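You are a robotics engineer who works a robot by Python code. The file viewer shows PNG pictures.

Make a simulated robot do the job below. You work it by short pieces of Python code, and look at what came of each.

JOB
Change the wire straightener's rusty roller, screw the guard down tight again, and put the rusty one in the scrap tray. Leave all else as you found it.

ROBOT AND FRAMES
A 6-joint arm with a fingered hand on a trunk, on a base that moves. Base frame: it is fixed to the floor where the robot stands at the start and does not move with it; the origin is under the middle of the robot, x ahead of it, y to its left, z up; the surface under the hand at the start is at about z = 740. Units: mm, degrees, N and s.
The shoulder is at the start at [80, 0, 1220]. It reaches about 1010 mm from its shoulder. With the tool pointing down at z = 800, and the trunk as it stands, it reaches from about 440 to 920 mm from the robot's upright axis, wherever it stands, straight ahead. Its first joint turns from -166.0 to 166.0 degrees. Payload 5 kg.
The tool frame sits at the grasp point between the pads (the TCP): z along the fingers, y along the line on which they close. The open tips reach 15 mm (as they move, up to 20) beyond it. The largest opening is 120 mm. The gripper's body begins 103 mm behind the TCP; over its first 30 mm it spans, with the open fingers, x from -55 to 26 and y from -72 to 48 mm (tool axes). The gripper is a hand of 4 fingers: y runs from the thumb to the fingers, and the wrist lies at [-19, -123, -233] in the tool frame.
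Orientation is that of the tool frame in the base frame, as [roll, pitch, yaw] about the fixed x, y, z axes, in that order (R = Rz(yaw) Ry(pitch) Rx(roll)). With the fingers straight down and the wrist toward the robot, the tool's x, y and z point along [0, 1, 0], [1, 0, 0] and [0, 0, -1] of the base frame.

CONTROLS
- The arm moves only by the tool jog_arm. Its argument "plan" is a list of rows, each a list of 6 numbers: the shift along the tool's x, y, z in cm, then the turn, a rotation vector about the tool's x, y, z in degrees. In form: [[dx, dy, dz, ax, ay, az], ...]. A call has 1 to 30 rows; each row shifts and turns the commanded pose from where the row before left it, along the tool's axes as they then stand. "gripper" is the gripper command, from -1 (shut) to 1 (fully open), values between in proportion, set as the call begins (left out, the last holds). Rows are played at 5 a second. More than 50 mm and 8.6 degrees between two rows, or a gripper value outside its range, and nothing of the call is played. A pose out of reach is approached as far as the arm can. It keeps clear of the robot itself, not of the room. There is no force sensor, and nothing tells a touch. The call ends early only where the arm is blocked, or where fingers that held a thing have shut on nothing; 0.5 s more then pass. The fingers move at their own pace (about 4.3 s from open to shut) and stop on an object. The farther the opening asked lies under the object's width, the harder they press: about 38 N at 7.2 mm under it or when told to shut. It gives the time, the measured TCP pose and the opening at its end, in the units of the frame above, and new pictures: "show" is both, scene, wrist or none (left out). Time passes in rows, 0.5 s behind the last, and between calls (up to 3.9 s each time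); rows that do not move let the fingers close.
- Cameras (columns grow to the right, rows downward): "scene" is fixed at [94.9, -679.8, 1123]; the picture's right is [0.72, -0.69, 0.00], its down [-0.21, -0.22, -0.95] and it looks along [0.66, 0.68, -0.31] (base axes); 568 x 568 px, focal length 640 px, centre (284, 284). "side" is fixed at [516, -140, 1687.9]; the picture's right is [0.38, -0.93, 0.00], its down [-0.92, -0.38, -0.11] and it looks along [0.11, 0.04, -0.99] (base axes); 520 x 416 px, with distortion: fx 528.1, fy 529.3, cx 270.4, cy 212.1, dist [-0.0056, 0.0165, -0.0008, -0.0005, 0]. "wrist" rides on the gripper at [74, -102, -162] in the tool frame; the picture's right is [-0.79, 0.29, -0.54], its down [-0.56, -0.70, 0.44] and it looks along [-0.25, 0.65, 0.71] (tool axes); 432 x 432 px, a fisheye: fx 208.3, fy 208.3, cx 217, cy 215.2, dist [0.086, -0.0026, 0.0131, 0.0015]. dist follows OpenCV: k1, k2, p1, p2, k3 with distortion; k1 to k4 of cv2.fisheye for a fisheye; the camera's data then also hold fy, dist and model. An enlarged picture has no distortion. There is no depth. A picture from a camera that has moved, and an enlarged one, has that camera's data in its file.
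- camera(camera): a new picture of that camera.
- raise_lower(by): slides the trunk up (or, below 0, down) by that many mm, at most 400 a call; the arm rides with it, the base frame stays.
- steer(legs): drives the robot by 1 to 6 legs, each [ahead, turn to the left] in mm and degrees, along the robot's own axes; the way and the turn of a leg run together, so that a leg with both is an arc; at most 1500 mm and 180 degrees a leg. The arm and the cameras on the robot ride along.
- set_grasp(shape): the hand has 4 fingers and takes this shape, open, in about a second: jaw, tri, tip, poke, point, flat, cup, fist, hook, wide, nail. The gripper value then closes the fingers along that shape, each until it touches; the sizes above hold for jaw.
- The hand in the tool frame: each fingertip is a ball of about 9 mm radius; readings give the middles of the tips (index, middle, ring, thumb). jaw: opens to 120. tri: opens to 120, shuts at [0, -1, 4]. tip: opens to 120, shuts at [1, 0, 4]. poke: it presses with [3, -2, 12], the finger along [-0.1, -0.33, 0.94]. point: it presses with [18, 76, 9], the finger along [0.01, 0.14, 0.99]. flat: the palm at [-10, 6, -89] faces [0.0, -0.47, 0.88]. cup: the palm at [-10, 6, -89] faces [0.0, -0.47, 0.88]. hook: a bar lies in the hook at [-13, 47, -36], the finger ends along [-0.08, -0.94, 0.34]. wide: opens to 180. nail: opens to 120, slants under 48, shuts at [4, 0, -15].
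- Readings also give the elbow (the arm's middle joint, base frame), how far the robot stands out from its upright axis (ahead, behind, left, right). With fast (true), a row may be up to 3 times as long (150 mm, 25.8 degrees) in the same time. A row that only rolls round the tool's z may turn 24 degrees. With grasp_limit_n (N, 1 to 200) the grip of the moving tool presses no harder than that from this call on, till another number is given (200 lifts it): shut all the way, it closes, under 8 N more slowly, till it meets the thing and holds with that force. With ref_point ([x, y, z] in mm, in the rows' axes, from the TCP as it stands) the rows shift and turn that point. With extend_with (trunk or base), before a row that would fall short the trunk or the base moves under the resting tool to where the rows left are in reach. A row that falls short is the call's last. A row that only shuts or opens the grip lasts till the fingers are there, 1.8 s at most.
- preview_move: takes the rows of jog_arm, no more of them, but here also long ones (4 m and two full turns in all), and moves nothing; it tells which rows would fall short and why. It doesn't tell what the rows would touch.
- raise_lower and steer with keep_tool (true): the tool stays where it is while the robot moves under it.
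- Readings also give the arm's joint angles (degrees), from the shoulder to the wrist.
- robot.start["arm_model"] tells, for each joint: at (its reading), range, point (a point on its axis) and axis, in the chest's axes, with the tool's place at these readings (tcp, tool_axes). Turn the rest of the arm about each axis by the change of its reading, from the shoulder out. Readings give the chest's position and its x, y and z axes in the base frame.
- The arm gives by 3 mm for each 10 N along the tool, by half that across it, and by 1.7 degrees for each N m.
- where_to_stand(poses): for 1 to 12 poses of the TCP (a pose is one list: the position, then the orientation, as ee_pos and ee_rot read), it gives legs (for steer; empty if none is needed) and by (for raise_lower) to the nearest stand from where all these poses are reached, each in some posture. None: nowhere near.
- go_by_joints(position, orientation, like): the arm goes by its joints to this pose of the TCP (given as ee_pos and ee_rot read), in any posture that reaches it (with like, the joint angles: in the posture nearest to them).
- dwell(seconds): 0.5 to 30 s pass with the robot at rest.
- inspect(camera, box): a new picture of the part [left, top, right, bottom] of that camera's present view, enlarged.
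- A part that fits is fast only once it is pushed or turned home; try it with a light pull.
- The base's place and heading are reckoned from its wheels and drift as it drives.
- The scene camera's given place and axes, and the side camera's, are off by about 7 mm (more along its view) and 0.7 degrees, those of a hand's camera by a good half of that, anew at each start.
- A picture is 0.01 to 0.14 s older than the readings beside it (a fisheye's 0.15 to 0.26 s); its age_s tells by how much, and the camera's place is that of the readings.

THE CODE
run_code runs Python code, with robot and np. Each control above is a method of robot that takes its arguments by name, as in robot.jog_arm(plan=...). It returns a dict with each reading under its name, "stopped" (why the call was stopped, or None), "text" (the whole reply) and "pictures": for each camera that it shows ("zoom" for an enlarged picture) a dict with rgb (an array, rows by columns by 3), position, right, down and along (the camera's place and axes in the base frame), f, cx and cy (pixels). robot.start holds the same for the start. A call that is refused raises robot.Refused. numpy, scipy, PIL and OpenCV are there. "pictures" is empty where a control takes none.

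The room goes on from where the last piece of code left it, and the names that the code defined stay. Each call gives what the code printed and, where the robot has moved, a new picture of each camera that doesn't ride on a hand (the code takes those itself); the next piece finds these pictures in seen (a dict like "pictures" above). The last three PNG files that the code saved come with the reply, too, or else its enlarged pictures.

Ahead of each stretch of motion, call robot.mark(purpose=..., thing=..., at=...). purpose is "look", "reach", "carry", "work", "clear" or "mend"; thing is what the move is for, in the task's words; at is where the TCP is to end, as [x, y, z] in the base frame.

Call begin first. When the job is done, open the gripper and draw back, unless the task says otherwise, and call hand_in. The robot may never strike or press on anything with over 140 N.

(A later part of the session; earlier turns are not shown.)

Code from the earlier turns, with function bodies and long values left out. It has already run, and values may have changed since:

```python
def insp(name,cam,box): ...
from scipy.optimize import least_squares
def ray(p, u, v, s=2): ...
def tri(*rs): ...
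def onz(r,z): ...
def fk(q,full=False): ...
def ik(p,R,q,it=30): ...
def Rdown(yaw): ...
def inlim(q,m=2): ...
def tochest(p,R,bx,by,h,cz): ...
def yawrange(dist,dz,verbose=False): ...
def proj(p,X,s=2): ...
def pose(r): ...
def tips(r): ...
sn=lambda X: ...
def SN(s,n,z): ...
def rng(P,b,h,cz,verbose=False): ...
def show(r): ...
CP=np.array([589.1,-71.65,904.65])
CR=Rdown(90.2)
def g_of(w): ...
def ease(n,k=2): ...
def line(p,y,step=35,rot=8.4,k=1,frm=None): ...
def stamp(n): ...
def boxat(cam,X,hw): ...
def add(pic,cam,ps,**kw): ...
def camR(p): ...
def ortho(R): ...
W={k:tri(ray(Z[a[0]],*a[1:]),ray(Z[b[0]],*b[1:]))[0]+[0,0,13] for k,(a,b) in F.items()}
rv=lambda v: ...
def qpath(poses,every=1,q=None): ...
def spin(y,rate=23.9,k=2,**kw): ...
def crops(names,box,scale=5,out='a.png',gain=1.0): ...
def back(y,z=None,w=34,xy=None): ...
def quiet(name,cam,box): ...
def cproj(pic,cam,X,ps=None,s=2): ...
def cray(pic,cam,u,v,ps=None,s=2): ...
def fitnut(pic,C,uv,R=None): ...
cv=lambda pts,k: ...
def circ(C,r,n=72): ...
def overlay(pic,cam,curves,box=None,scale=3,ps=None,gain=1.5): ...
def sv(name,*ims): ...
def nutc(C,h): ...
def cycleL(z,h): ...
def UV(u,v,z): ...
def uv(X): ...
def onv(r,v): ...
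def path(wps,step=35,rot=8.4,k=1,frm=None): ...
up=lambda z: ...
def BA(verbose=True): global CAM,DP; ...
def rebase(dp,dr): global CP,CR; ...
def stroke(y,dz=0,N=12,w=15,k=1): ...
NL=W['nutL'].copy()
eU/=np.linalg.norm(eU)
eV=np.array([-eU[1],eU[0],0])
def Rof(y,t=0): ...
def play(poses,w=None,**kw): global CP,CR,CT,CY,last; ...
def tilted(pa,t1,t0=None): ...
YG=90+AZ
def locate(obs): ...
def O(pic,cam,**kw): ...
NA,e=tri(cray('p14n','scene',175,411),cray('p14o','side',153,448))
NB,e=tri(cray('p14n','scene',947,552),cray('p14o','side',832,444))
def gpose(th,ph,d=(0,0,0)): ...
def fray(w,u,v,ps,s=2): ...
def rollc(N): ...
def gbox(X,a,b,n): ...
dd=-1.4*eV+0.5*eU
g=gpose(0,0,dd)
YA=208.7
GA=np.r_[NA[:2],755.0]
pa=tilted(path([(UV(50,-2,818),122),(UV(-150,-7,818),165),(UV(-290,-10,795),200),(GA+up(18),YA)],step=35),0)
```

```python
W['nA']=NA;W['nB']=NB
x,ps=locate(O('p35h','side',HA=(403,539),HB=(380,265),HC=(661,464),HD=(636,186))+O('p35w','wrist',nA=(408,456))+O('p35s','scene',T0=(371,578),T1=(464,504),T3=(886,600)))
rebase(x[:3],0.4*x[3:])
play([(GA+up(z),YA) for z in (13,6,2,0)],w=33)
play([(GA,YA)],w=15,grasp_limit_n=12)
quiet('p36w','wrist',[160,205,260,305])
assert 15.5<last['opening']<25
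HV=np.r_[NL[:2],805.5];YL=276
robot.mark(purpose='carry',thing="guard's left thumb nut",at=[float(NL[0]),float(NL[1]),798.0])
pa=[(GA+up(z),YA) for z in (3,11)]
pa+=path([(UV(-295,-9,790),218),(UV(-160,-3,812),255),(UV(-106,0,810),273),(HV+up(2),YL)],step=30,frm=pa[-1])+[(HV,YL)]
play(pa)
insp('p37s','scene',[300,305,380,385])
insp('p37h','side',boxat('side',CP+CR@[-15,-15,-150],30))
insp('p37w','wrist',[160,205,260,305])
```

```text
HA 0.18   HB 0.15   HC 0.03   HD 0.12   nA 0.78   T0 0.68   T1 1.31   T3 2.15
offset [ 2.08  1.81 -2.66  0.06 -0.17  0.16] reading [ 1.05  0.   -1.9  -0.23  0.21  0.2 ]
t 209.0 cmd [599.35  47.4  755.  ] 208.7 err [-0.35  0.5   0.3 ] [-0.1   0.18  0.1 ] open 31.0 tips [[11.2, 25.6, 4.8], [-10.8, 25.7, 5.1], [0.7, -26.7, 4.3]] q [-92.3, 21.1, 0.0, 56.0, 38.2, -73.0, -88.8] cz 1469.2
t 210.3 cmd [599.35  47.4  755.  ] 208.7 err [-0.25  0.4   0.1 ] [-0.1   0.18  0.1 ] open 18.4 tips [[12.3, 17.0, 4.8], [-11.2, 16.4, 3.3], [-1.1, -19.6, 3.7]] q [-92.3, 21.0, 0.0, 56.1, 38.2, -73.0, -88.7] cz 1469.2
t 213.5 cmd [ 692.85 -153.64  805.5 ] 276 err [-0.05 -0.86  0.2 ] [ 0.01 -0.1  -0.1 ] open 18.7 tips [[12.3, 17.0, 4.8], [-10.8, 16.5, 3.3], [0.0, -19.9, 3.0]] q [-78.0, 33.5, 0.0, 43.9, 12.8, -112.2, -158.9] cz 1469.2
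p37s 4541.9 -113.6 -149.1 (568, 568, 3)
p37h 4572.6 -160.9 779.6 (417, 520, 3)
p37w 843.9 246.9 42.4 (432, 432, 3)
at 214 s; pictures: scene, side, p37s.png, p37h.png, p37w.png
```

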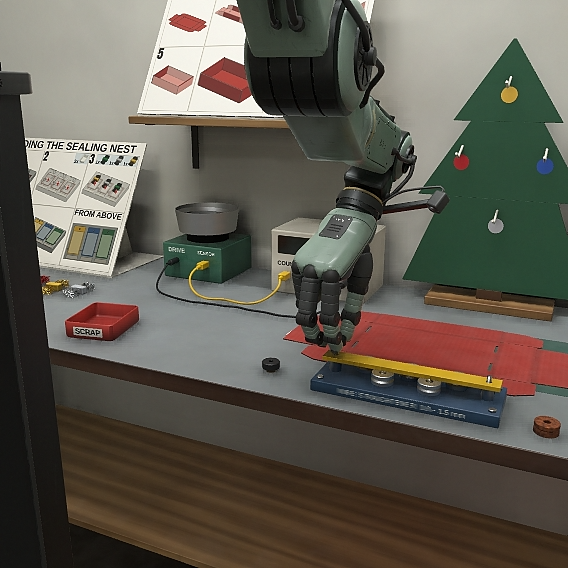

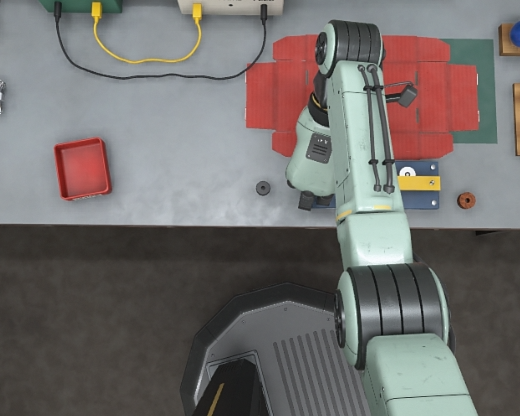

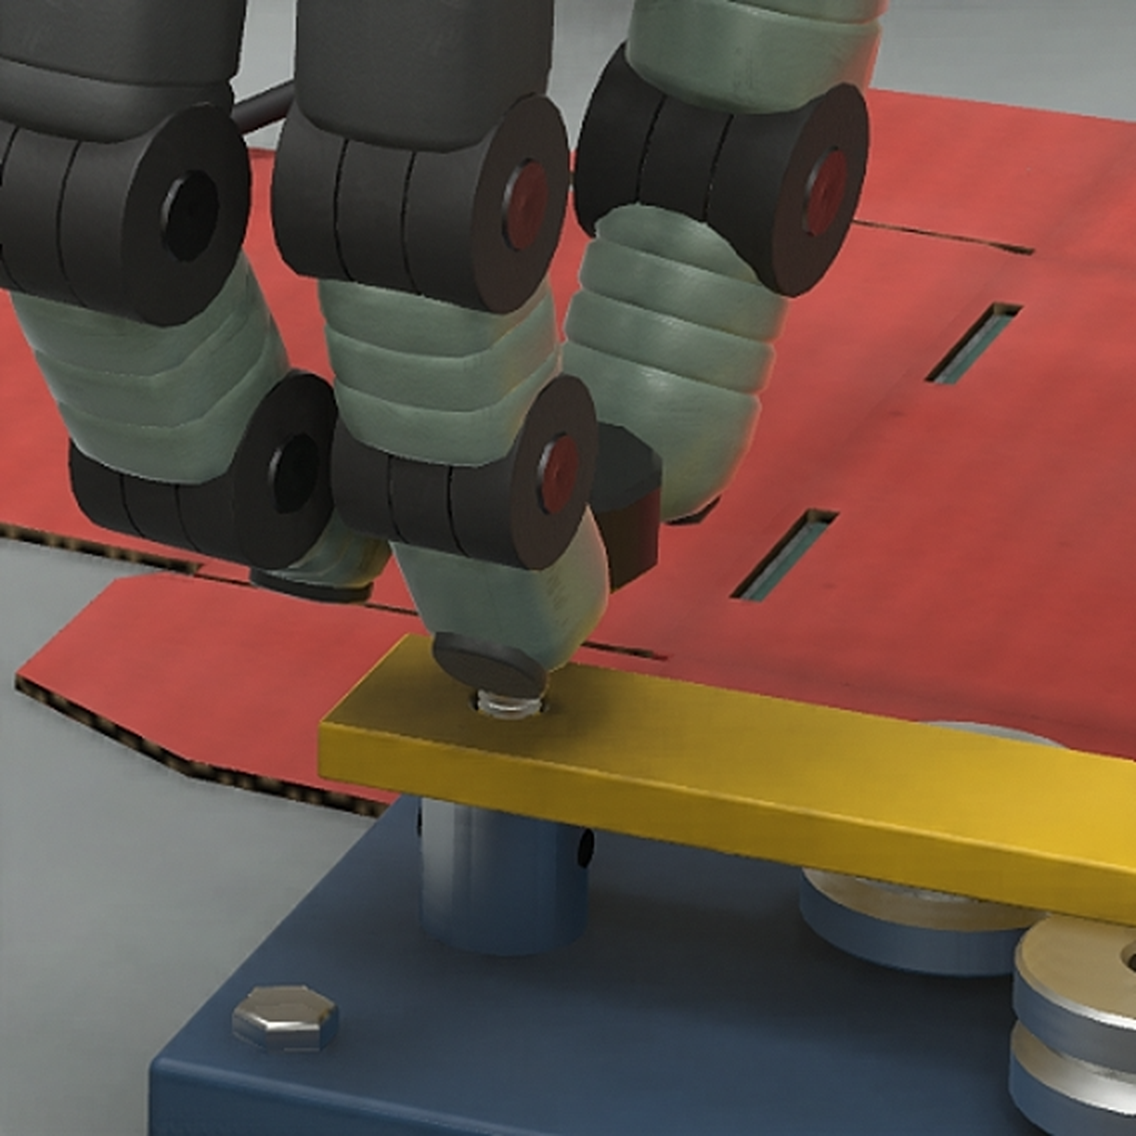

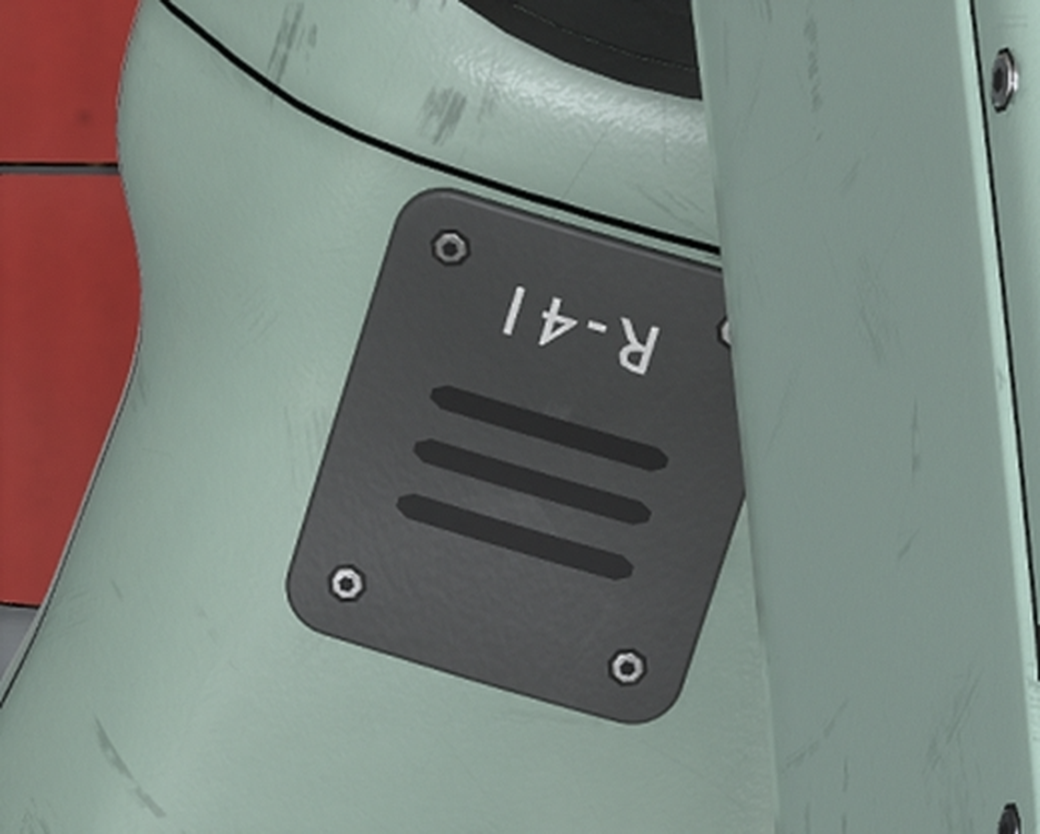

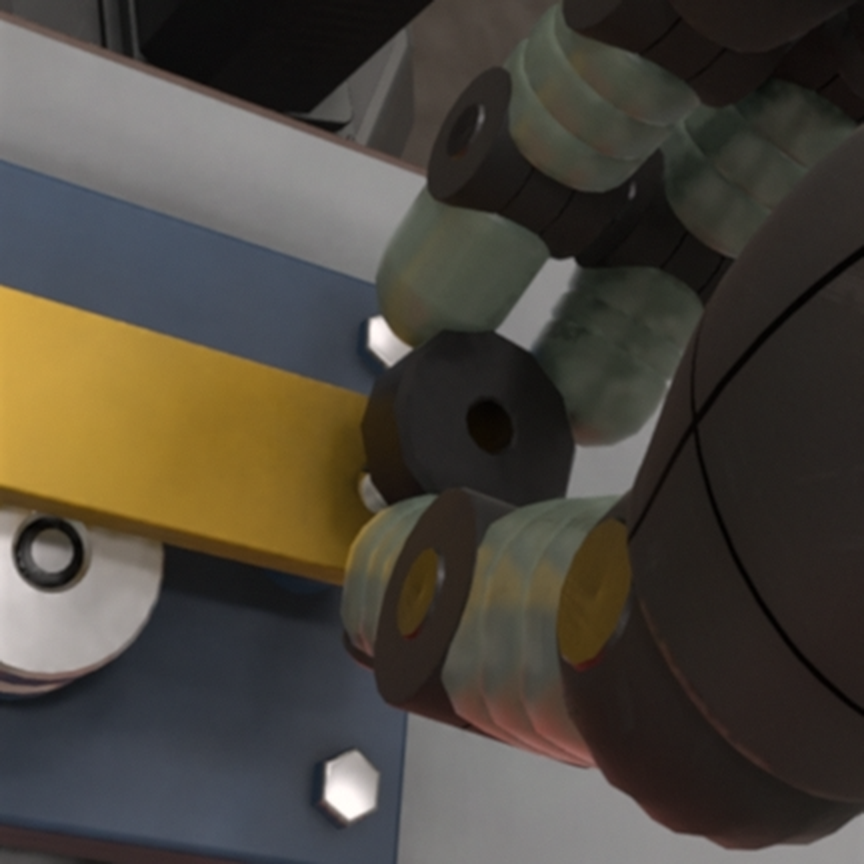

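```python
x,ps=locate(O('p37h','side',HA=(628,667),HB=(347,583),HD=(450,247))+O('p37w','wrist',rBL=(52,552),boltBL=(351,787)))
o,d=cray('p37w','wrist',490,425,ps)
ims=[]
for z in (804,805,806):
    X=onz((o,d),z);print(z,X-NL,ps[1].T@(X-ps[0]))
    ims.append(overlay('p37s','scene',nutc(X,0),(250,190,350,320),4))
sv('a.png',*ims)
X=onz((o,d),805)
sv('b.png',overlay('p37w','wrist',nutc(X,0),(160,140,310,290),5,ps,2))
```

```text
HA 0.09   HB 0.1   HD 0.13   rBL 0.14   boltBL 0.09
offset [-0.7  -0.36  0.39  0.23 -0.2  -0.03] reading [-0.05 -0.86  0.2   0.01 -0.1  -0.1 ]
804 [-1.29 -1.19 10.57] [0.77 0.69 1.88]
805 [-0.62 -1.58 11.57] [1.23 0.05 0.88]
806 [ 0.06 -1.97 12.57] [ 1.69 -0.58 -0.12]
at 214 s; pictures: a.png, b.png
```

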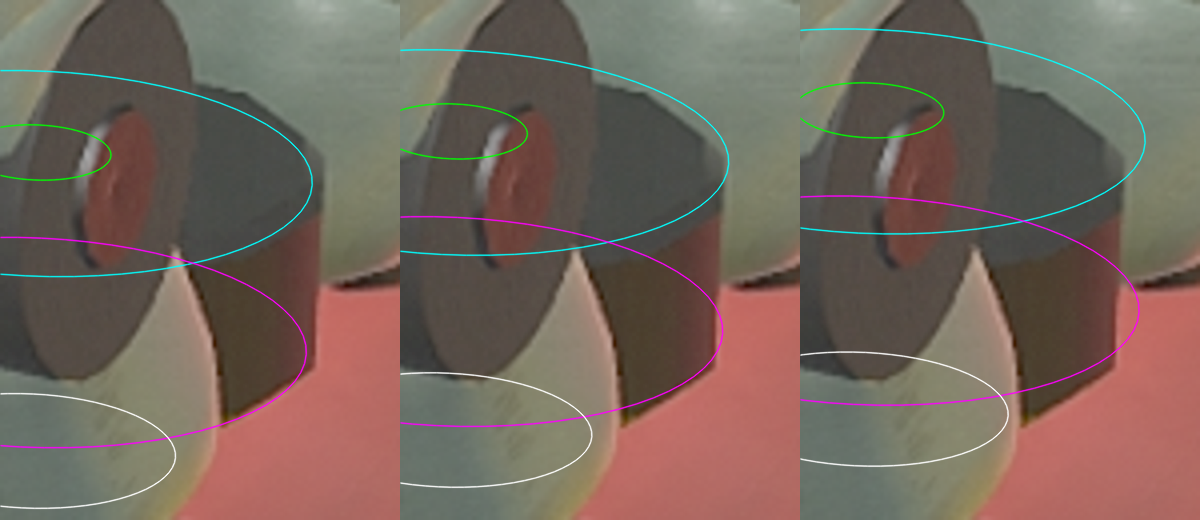

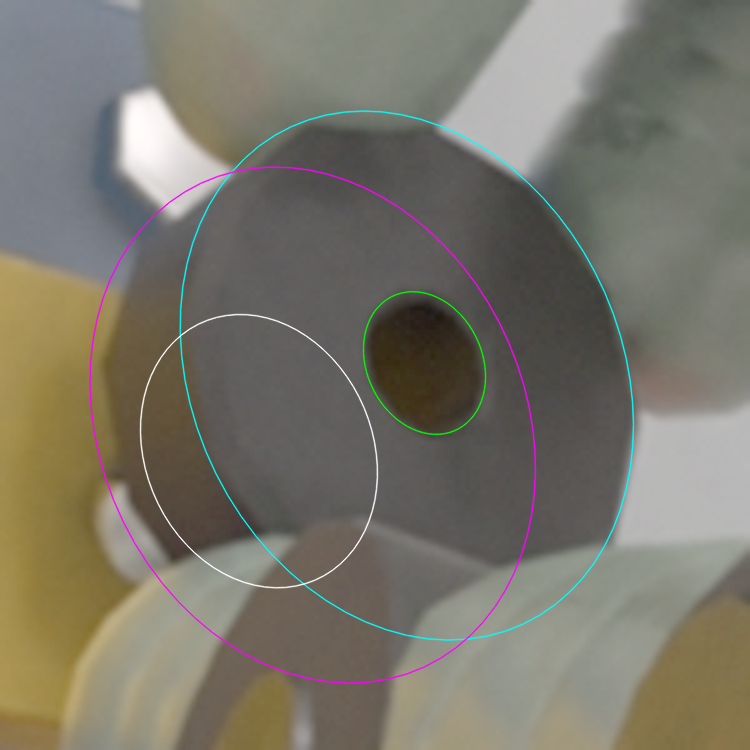

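```python
insp('p37t','scene',[308,198,368,258])
quiet('p37u','wrist',[196,234,238,276]);crops(['p37u'],(0,0,432,432),2,'b.png',2.2)
quiet('p37v','scene',[325,325,355,355]);crops(['p37v'],(0,0,568,568),2,'c.png',1.8)
```

```text
p37t 6055.9 -227.2 814.1 (568, 568, 3)
at 214 s; pictures: p37t.png, b.png, c.png
```

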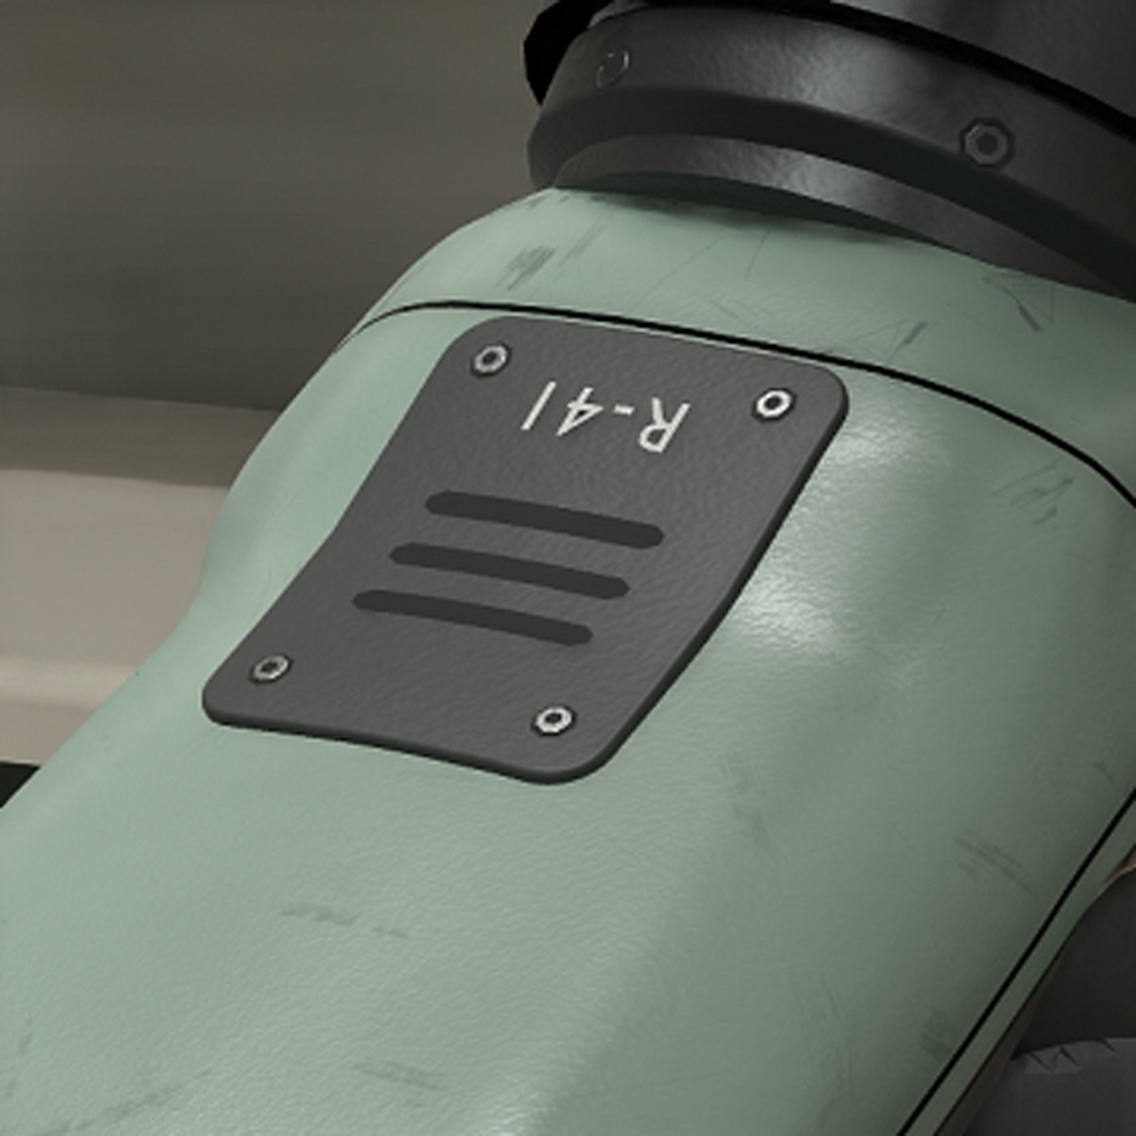

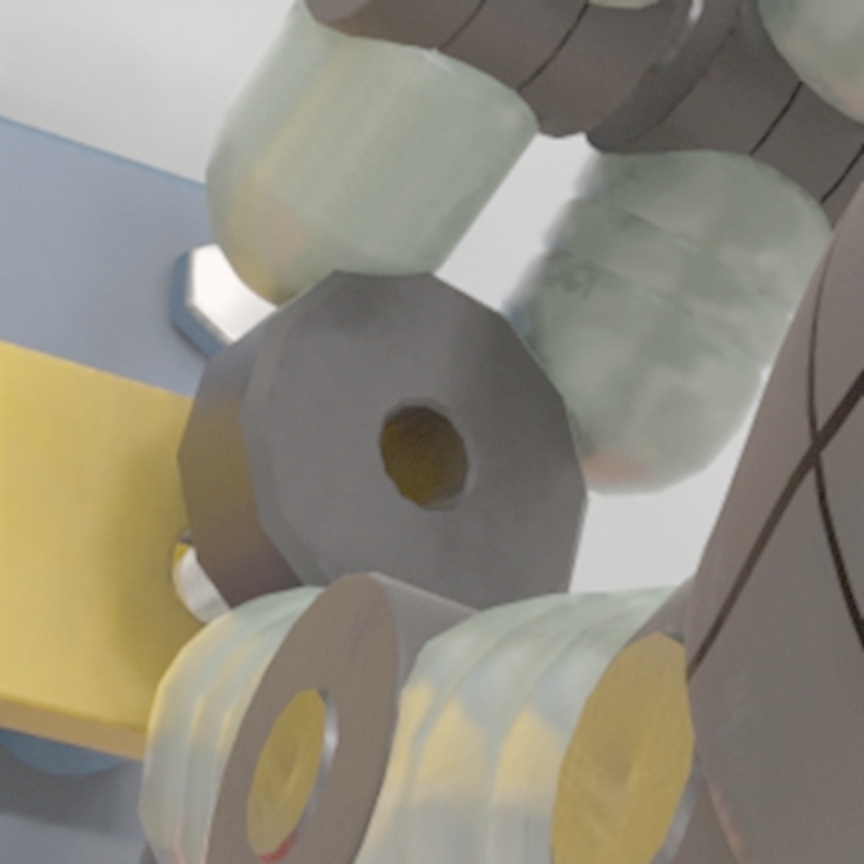

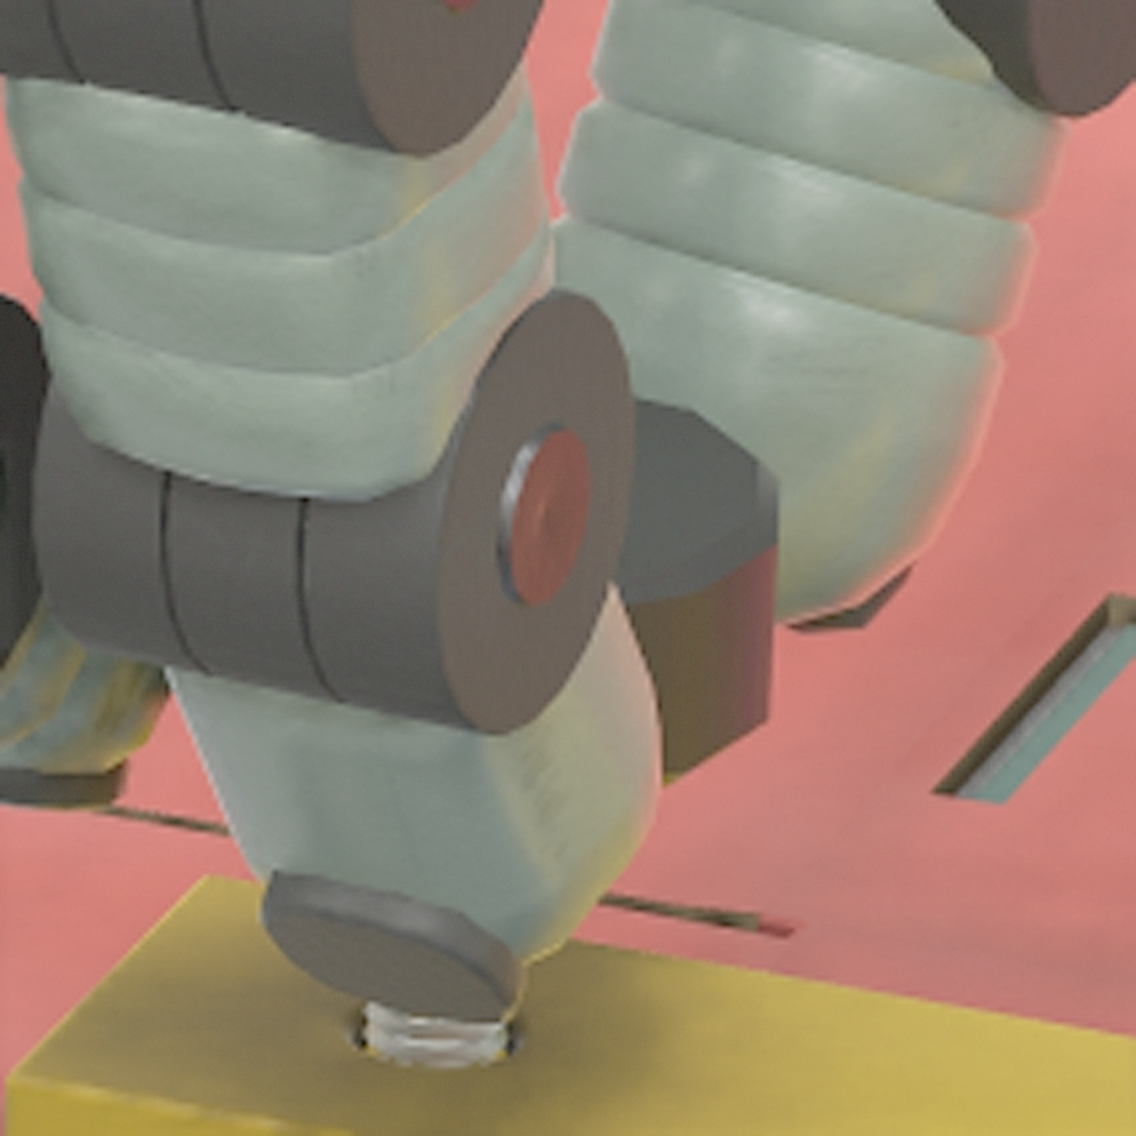

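```python
x,ps=locate(O('p37h','side',HA=(628,667),HB=(347,583),HD=(450,247))+O('p37w','wrist',rBL=(52,552),boltBL=(351,787))+O('p37t','scene',HA=(554,720),HB=(270,667),HC=(773,403),HD=(490,357)))
RING={'f':(12.0,0),'t':(13,-1),'b':(13,-9),'c':(0,0)}
def nutfit(obs,ps,X0):
    def model(p,ring):
        r,z=RING[ring];a=np.radians(p[5]+30*np.arange(12))
        return p[:3]+np.c_[r*np.cos(a),r*np.sin(a),np.full(12,z)]@rv([p[3],p[4],0]).T
    def res(p):
        out=[]
        for pic,cam,ring,u,v in obs:
            o,d=cray(pic,cam,u,v,ps);e=np.cross(model(p,ring)-o,d);out+=list(e[np.argmin(np.linalg.norm(e,axis=1))])
        return np.array(out)
    best=min((least_squares(res,np.r_[X0,0,0,a],loss='soft_l1',f_scale=0.3) for a in range(0,30,5)),key=lambda s:s.cost)
    p=best.x;bot=p[:3]+rv([p[3],p[4],0])@[0,0,-15]
    print('fit',p,'res',np.linalg.norm(res(p).reshape(-1,3),axis=1));return p,bot
ob=[('p37v','scene',r,*q) for r,q in (('t',(693,592)),('t',(778,544)),('t',(779,484)),('f',(757,458)),('f',(694,412)),('b',(768,717)))]
ob+=[('p37u','wrist',r,*q) for r,q in (('t',(587,494)),('t',(563,400)),('t',(503,318)),('t',(243,420)),('t',(262,520)),('b',(178,457)),('b',(209,362)),('c',(424,454)))]
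p,bot=nutfit(ob,ps,X);print('top-NL',p[:3]-NL,'bottom-stud',bot-W['studL'],'top in tool',ps[1].T@(p[:3]-ps[0]),'bottom in tool',ps[1].T@(bot-ps[0]))
```

```text
HA 0.16   HB 0.11   HD 0.08   rBL 0.19   boltBL 0.27   HA 0.24   HB 0.13   HC 0.08   HD 0.1
offset [-0.93 -0.14 -0.74  0.31 -0.01 -0.03] reading [-0.05 -0.86  0.2   0.01 -0.1  -0.1 ]
fit [ 692.4  -155.21  804.35    1.73    0.77   -4.82] res [0.2  0.22 0.19 0.07 0.5  0.28 0.35 0.12 0.2  0.63 0.56 0.36 0.39 0.02]
top-NL [-0.44 -1.57 10.92] bottom-stud [-0.65 -1.12  3.06] top in tool [ 1.48 -0.34  0.4 ] bottom in tool [ 1.09 -0.17 15.39]
at 214 s; pictures: none, as the robot has not moved
```

```python
T=CP+np.array([0.6,1.2,0]);TCPoffL=x[:3].copy()
play([(T+up(z),YL) for z in (-0.7,-2.3,-4,-6,-7.7)])
quiet('p38u','wrist',[196,234,238,276]);quiet('p38w','wrist',[160,205,260,305])
quiet('p38s','scene',[300,325,380,405])
crops(['p37u','p38u'],(0,0,432,432),2,'b.png',2.2)
sv('a.png',overlay('p38s','scene',nutc(NL,4),(180,60,350,235),5))
```

```text
t 214.9 cmd [ 693.45 -152.44  797.8 ] 276 err [-1.95 -1.96  2.1 ] [ 0.02 -0.2  -0.1 ] open 18.7 tips [[12.3, 17.0, 4.8], [-10.8, 16.5, 3.3], [0.0, -19.9, 3.0]] q [-78.1, 34.2, 0.0, 41.6, 12.7, -110.5, -159.2] cz 1469.2
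at 215 s; pictures: scene, side, b.png, a.png
```

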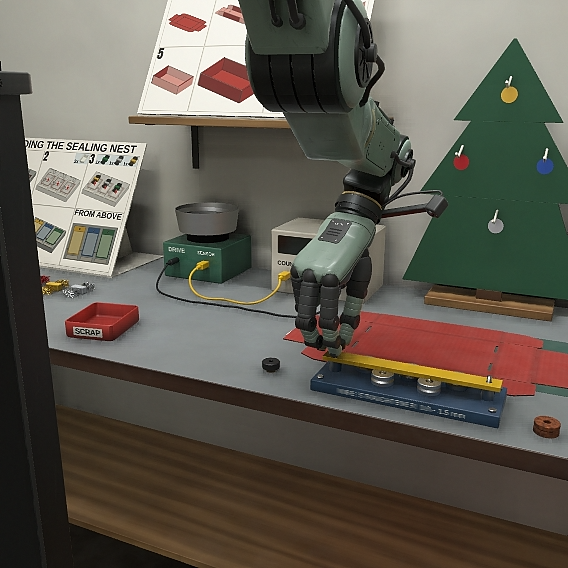

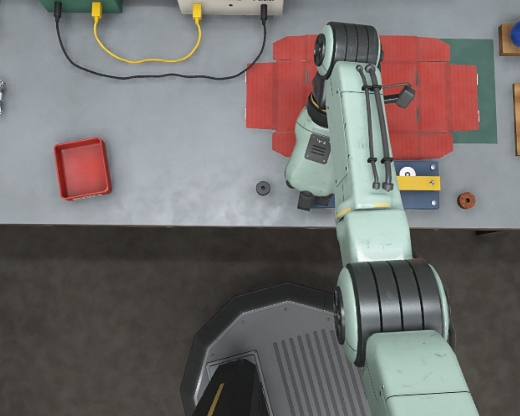

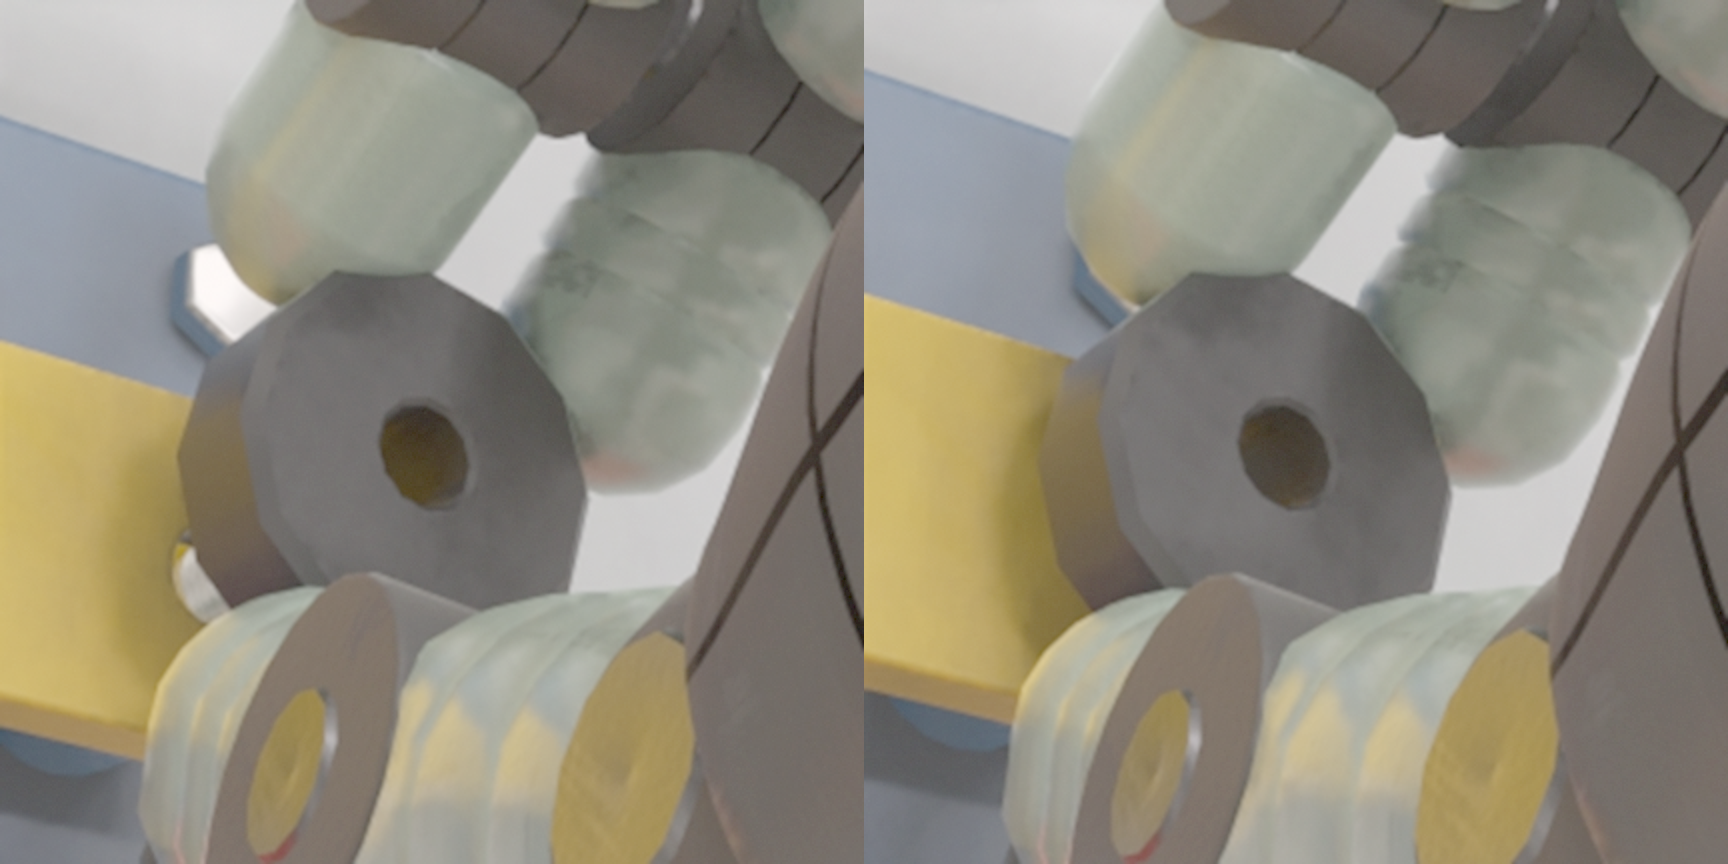

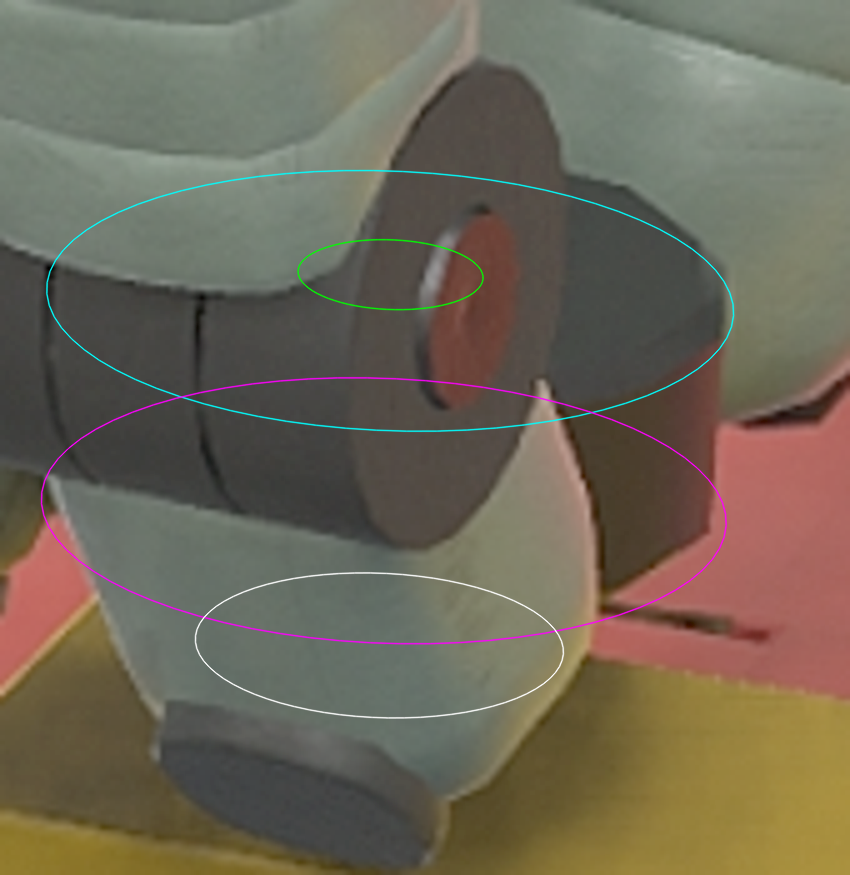

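```python
robot.mark(purpose='work',thing="guard's left thumb nut: screw it down",at=[float(NL[0]),float(NL[1]),794.0])
P=CP+np.array([0,-0.6,-1.4])
play([(P,YL-7)]+line(P,-34,rot=23.9,k=1,frm=(P,YL-7)))
quiet('p39u','wrist',[196,234,238,276]);quiet('p39w','wrist',[160,205,260,305])
quiet('p39s','scene',[300,325,380,405])
crops(['p39w','p39u'],(0,0,432,432),2,'b.png',2.0)
sv('a.png',overlay('p39s','scene',nutc(NL,3.15),(165,60,350,255),5))
```

```text
t 219.6 cmd [ 693.45 -153.04  796.4 ] -34.0 err [-1.55 -0.36  1.9 ] [-0.06 -0.08 -0.1 ] open 19.9 tips [[11.1, 17.3, 4.7], [-11.3, 15.6, 2.8], [0.0, -19.9, 3.0]] q [-88.5, 30.5, 0.0, 47.9, -12.6, -113.2, 159.3] cz 1469.1
at 220 s; pictures: scene, side, b.png, a.png
```

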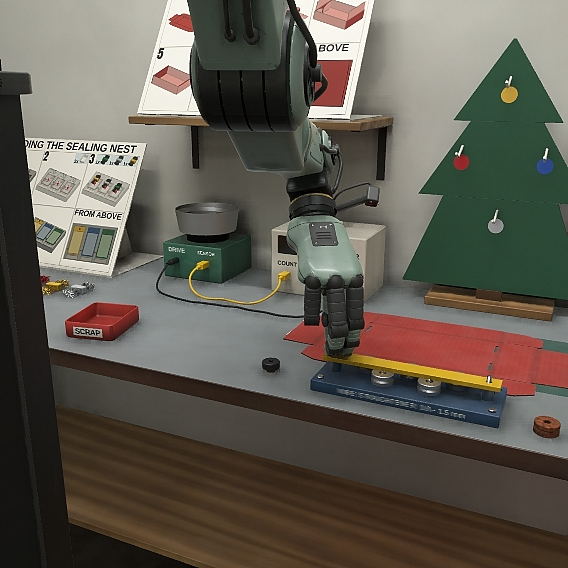

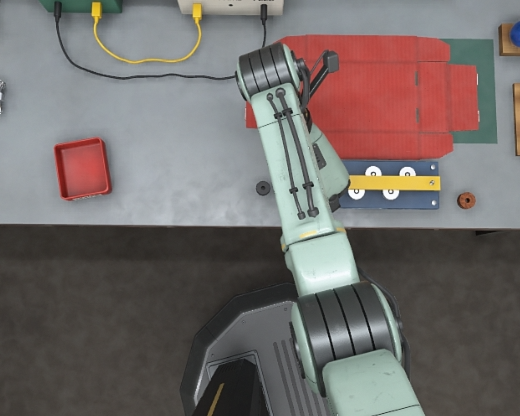

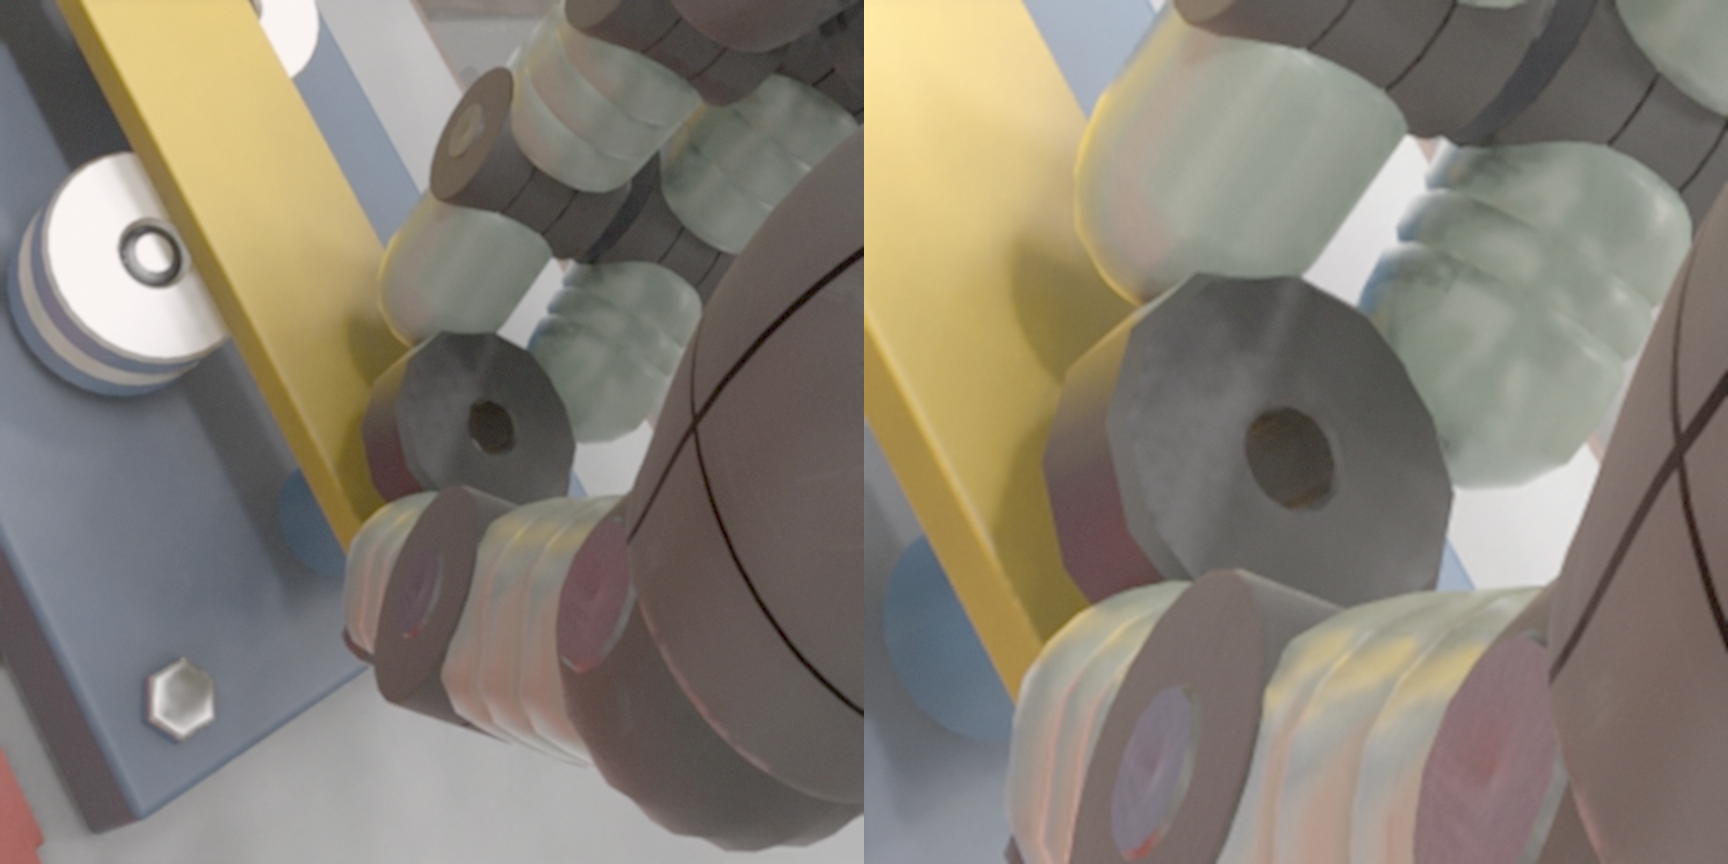

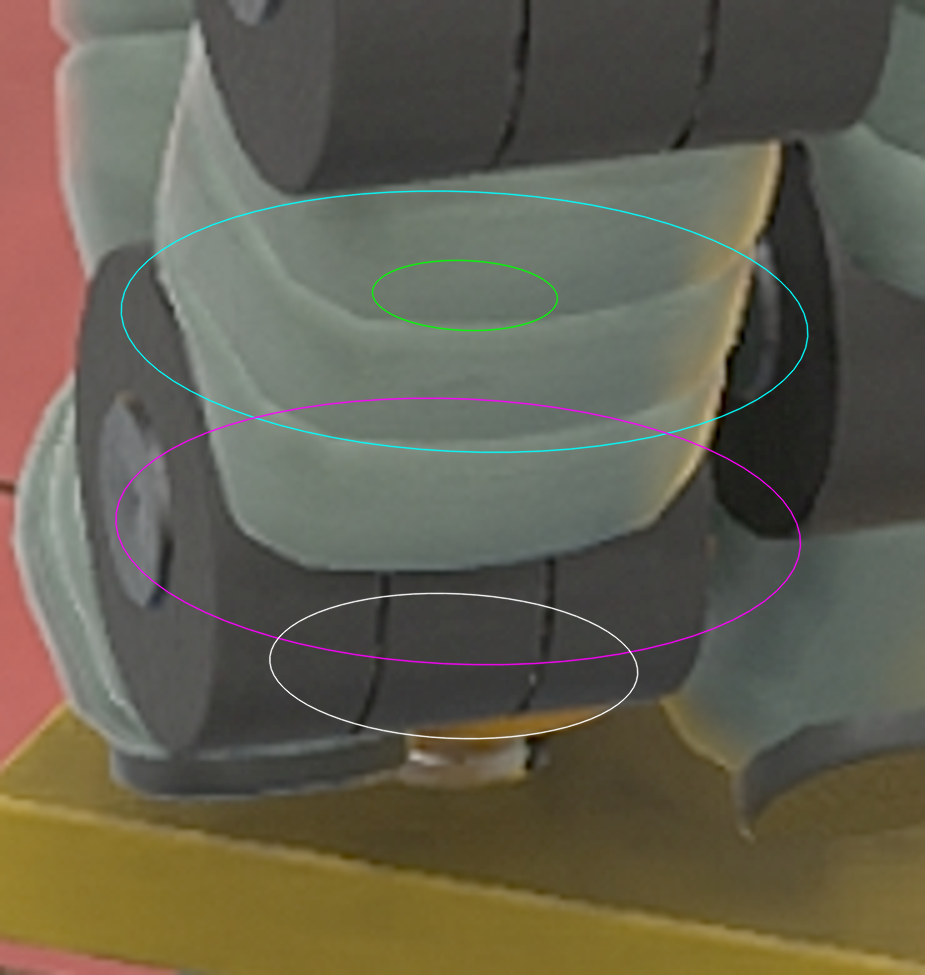

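```python
xyL=NL[:2]+[0.7,0.4]
h=2.65;ims=[]
for i in range(2):
    back(278,max(793.8,793.4+h-0.2),xy=xyL)
    stroke(-34,0,N=12,w=15)
    h-=0.865
    quiet('cs','scene',[300,325,380,405])
    ims.append(overlay('cs','scene',nutc(NL,h),(200,170,320,250),6))
sv('a.png',*ims);print(h)
insp('cw','wrist',[160,205,260,305])
```

```text
t 225.3 cmd [ 693.55 -153.24  795.85] 278.0 err [-0.75 -0.76  1.95] [0.27 0.24 0.  ] open 35.3 tips [[11.3, 25.1, 5.2], [-10.5, 25.8, 4.5], [-1.2, -26.8, 3.6]] q [-78.4, 34.7, 0.0, 40.2, 11.8, -110.2, -161.2] cz 1469.2
t 230.9 cmd [ 693.55 -153.24  795.85] -34.0 err [-0.55  0.24  1.75] [-0.42 -0.44 -0.1 ] open 20.9 tips [[10.6, 17.2, 4.6], [-12.8, 17.1, 4.4], [-0.8, -18.6, 2.8]] q [-88.7, 30.7, 0.0, 47.3, -13.0, -112.8, 159.5] cz 1468.9
t 236.6 cmd [ 693.55 -153.24  794.98] 278.0 err [-1.35 -1.26  1.42] [ 0.26  0.34 -0.3 ] open 32.0 tips [[10.6, 26.4, 4.7], [-11.6, 25.4, 5.2], [-0.4, -26.8, 3.9]] q [-78.2, 34.8, 0.0, 39.8, 12.0, -110.0, -161.1] cz 1470.9
t 242.0 cmd [ 693.55 -153.24  794.98] -34.0 err [-0.15 -0.56  1.92] [-0.03 -0.58 -0.4 ] open 20.7 tips [[11.1, 16.7, 4.0], [-13.0, 17.3, 4.5], [-0.8, -19.4, 3.1]] q [-88.5, 30.5, 0.0, 47.5, -12.8, -112.6, 159.6] cz 1468.7
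0.9199999999999999
cw 843.9 246.9 42.4 (432, 432, 3)
at 242 s; pictures: scene, side, a.png, cw.png
```

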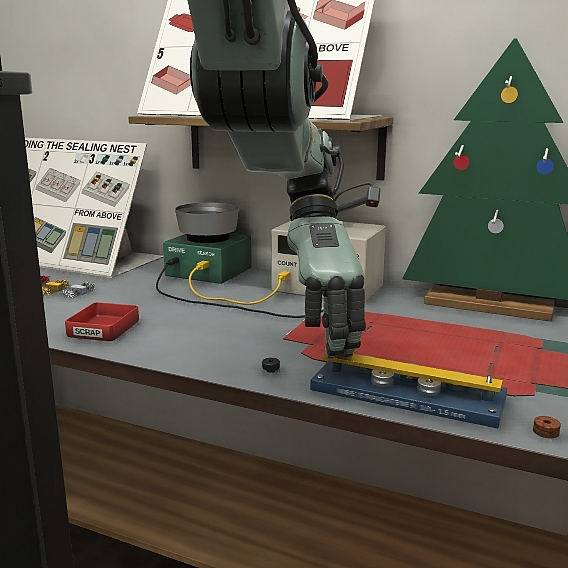

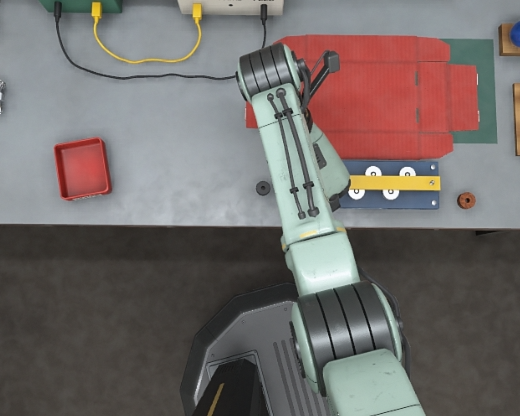

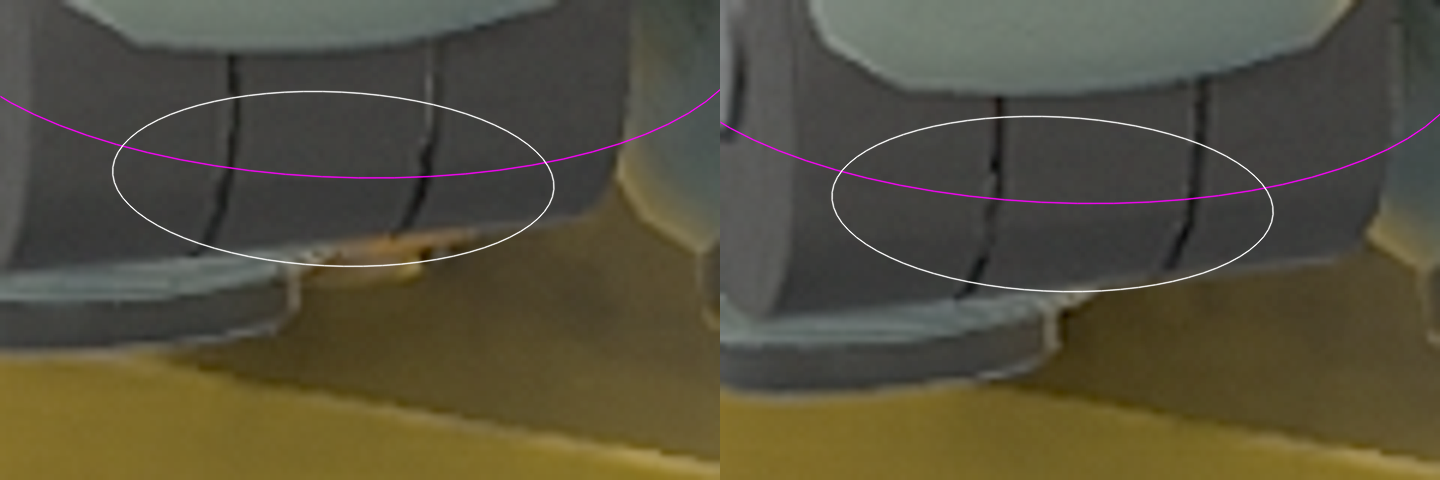

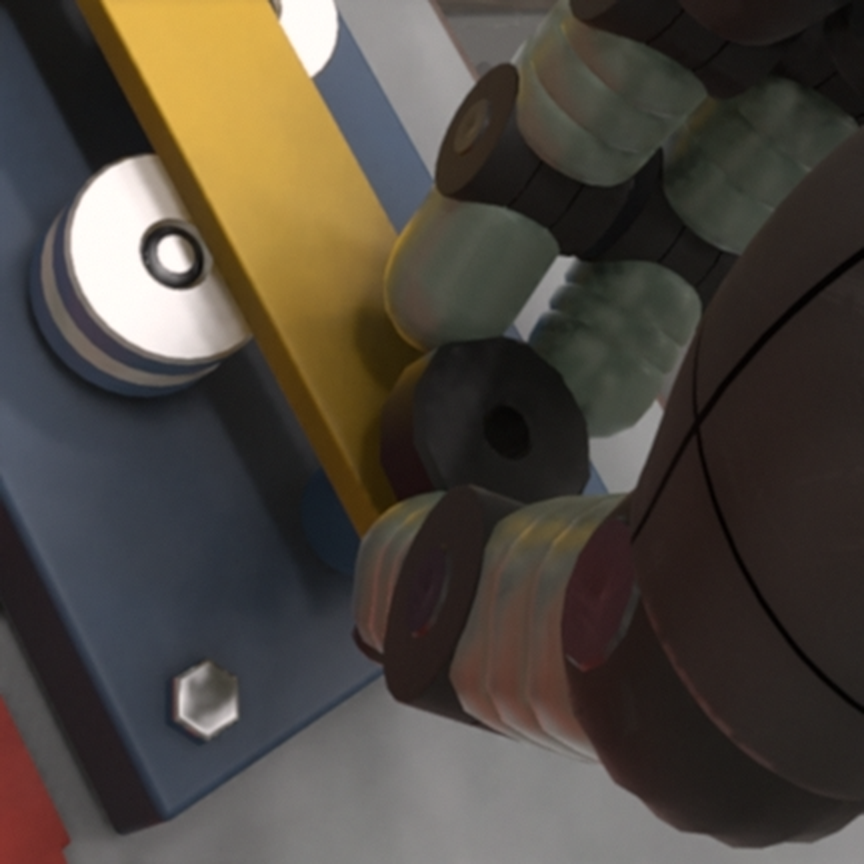

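```python
rebase([-0.7,-0.5,1.6],[0,0,0])
back(278,794.2,xy=NL[:2])
quiet('p40s','scene',[300,325,380,405]);quiet('p40v','scene',[321,331,351,361])
crops(['scL','p6s','p40s'],(180,95,340,235),3,gain=1.6)
sv('b.png',overlay('p40v','scene',nutc(NL,0.92),None,2))
```

```text
t 247.7 cmd [ 692.85 -153.64  794.2 ] 278.0 err [-1.55  0.64  1.2 ] [ 0.16  0.32 -0.3 ] open 34.8 tips [[10.6, 26.5, 5.1], [-12.6, 26.4, 5.4], [0.5, -26.6, 3.1]] q [-78.4, 35.2, 0.0, 38.8, 12.0, -109.3, -161.0] cz 1469.5
at 248 s; pictures: scene, side, a.png, b.png
```

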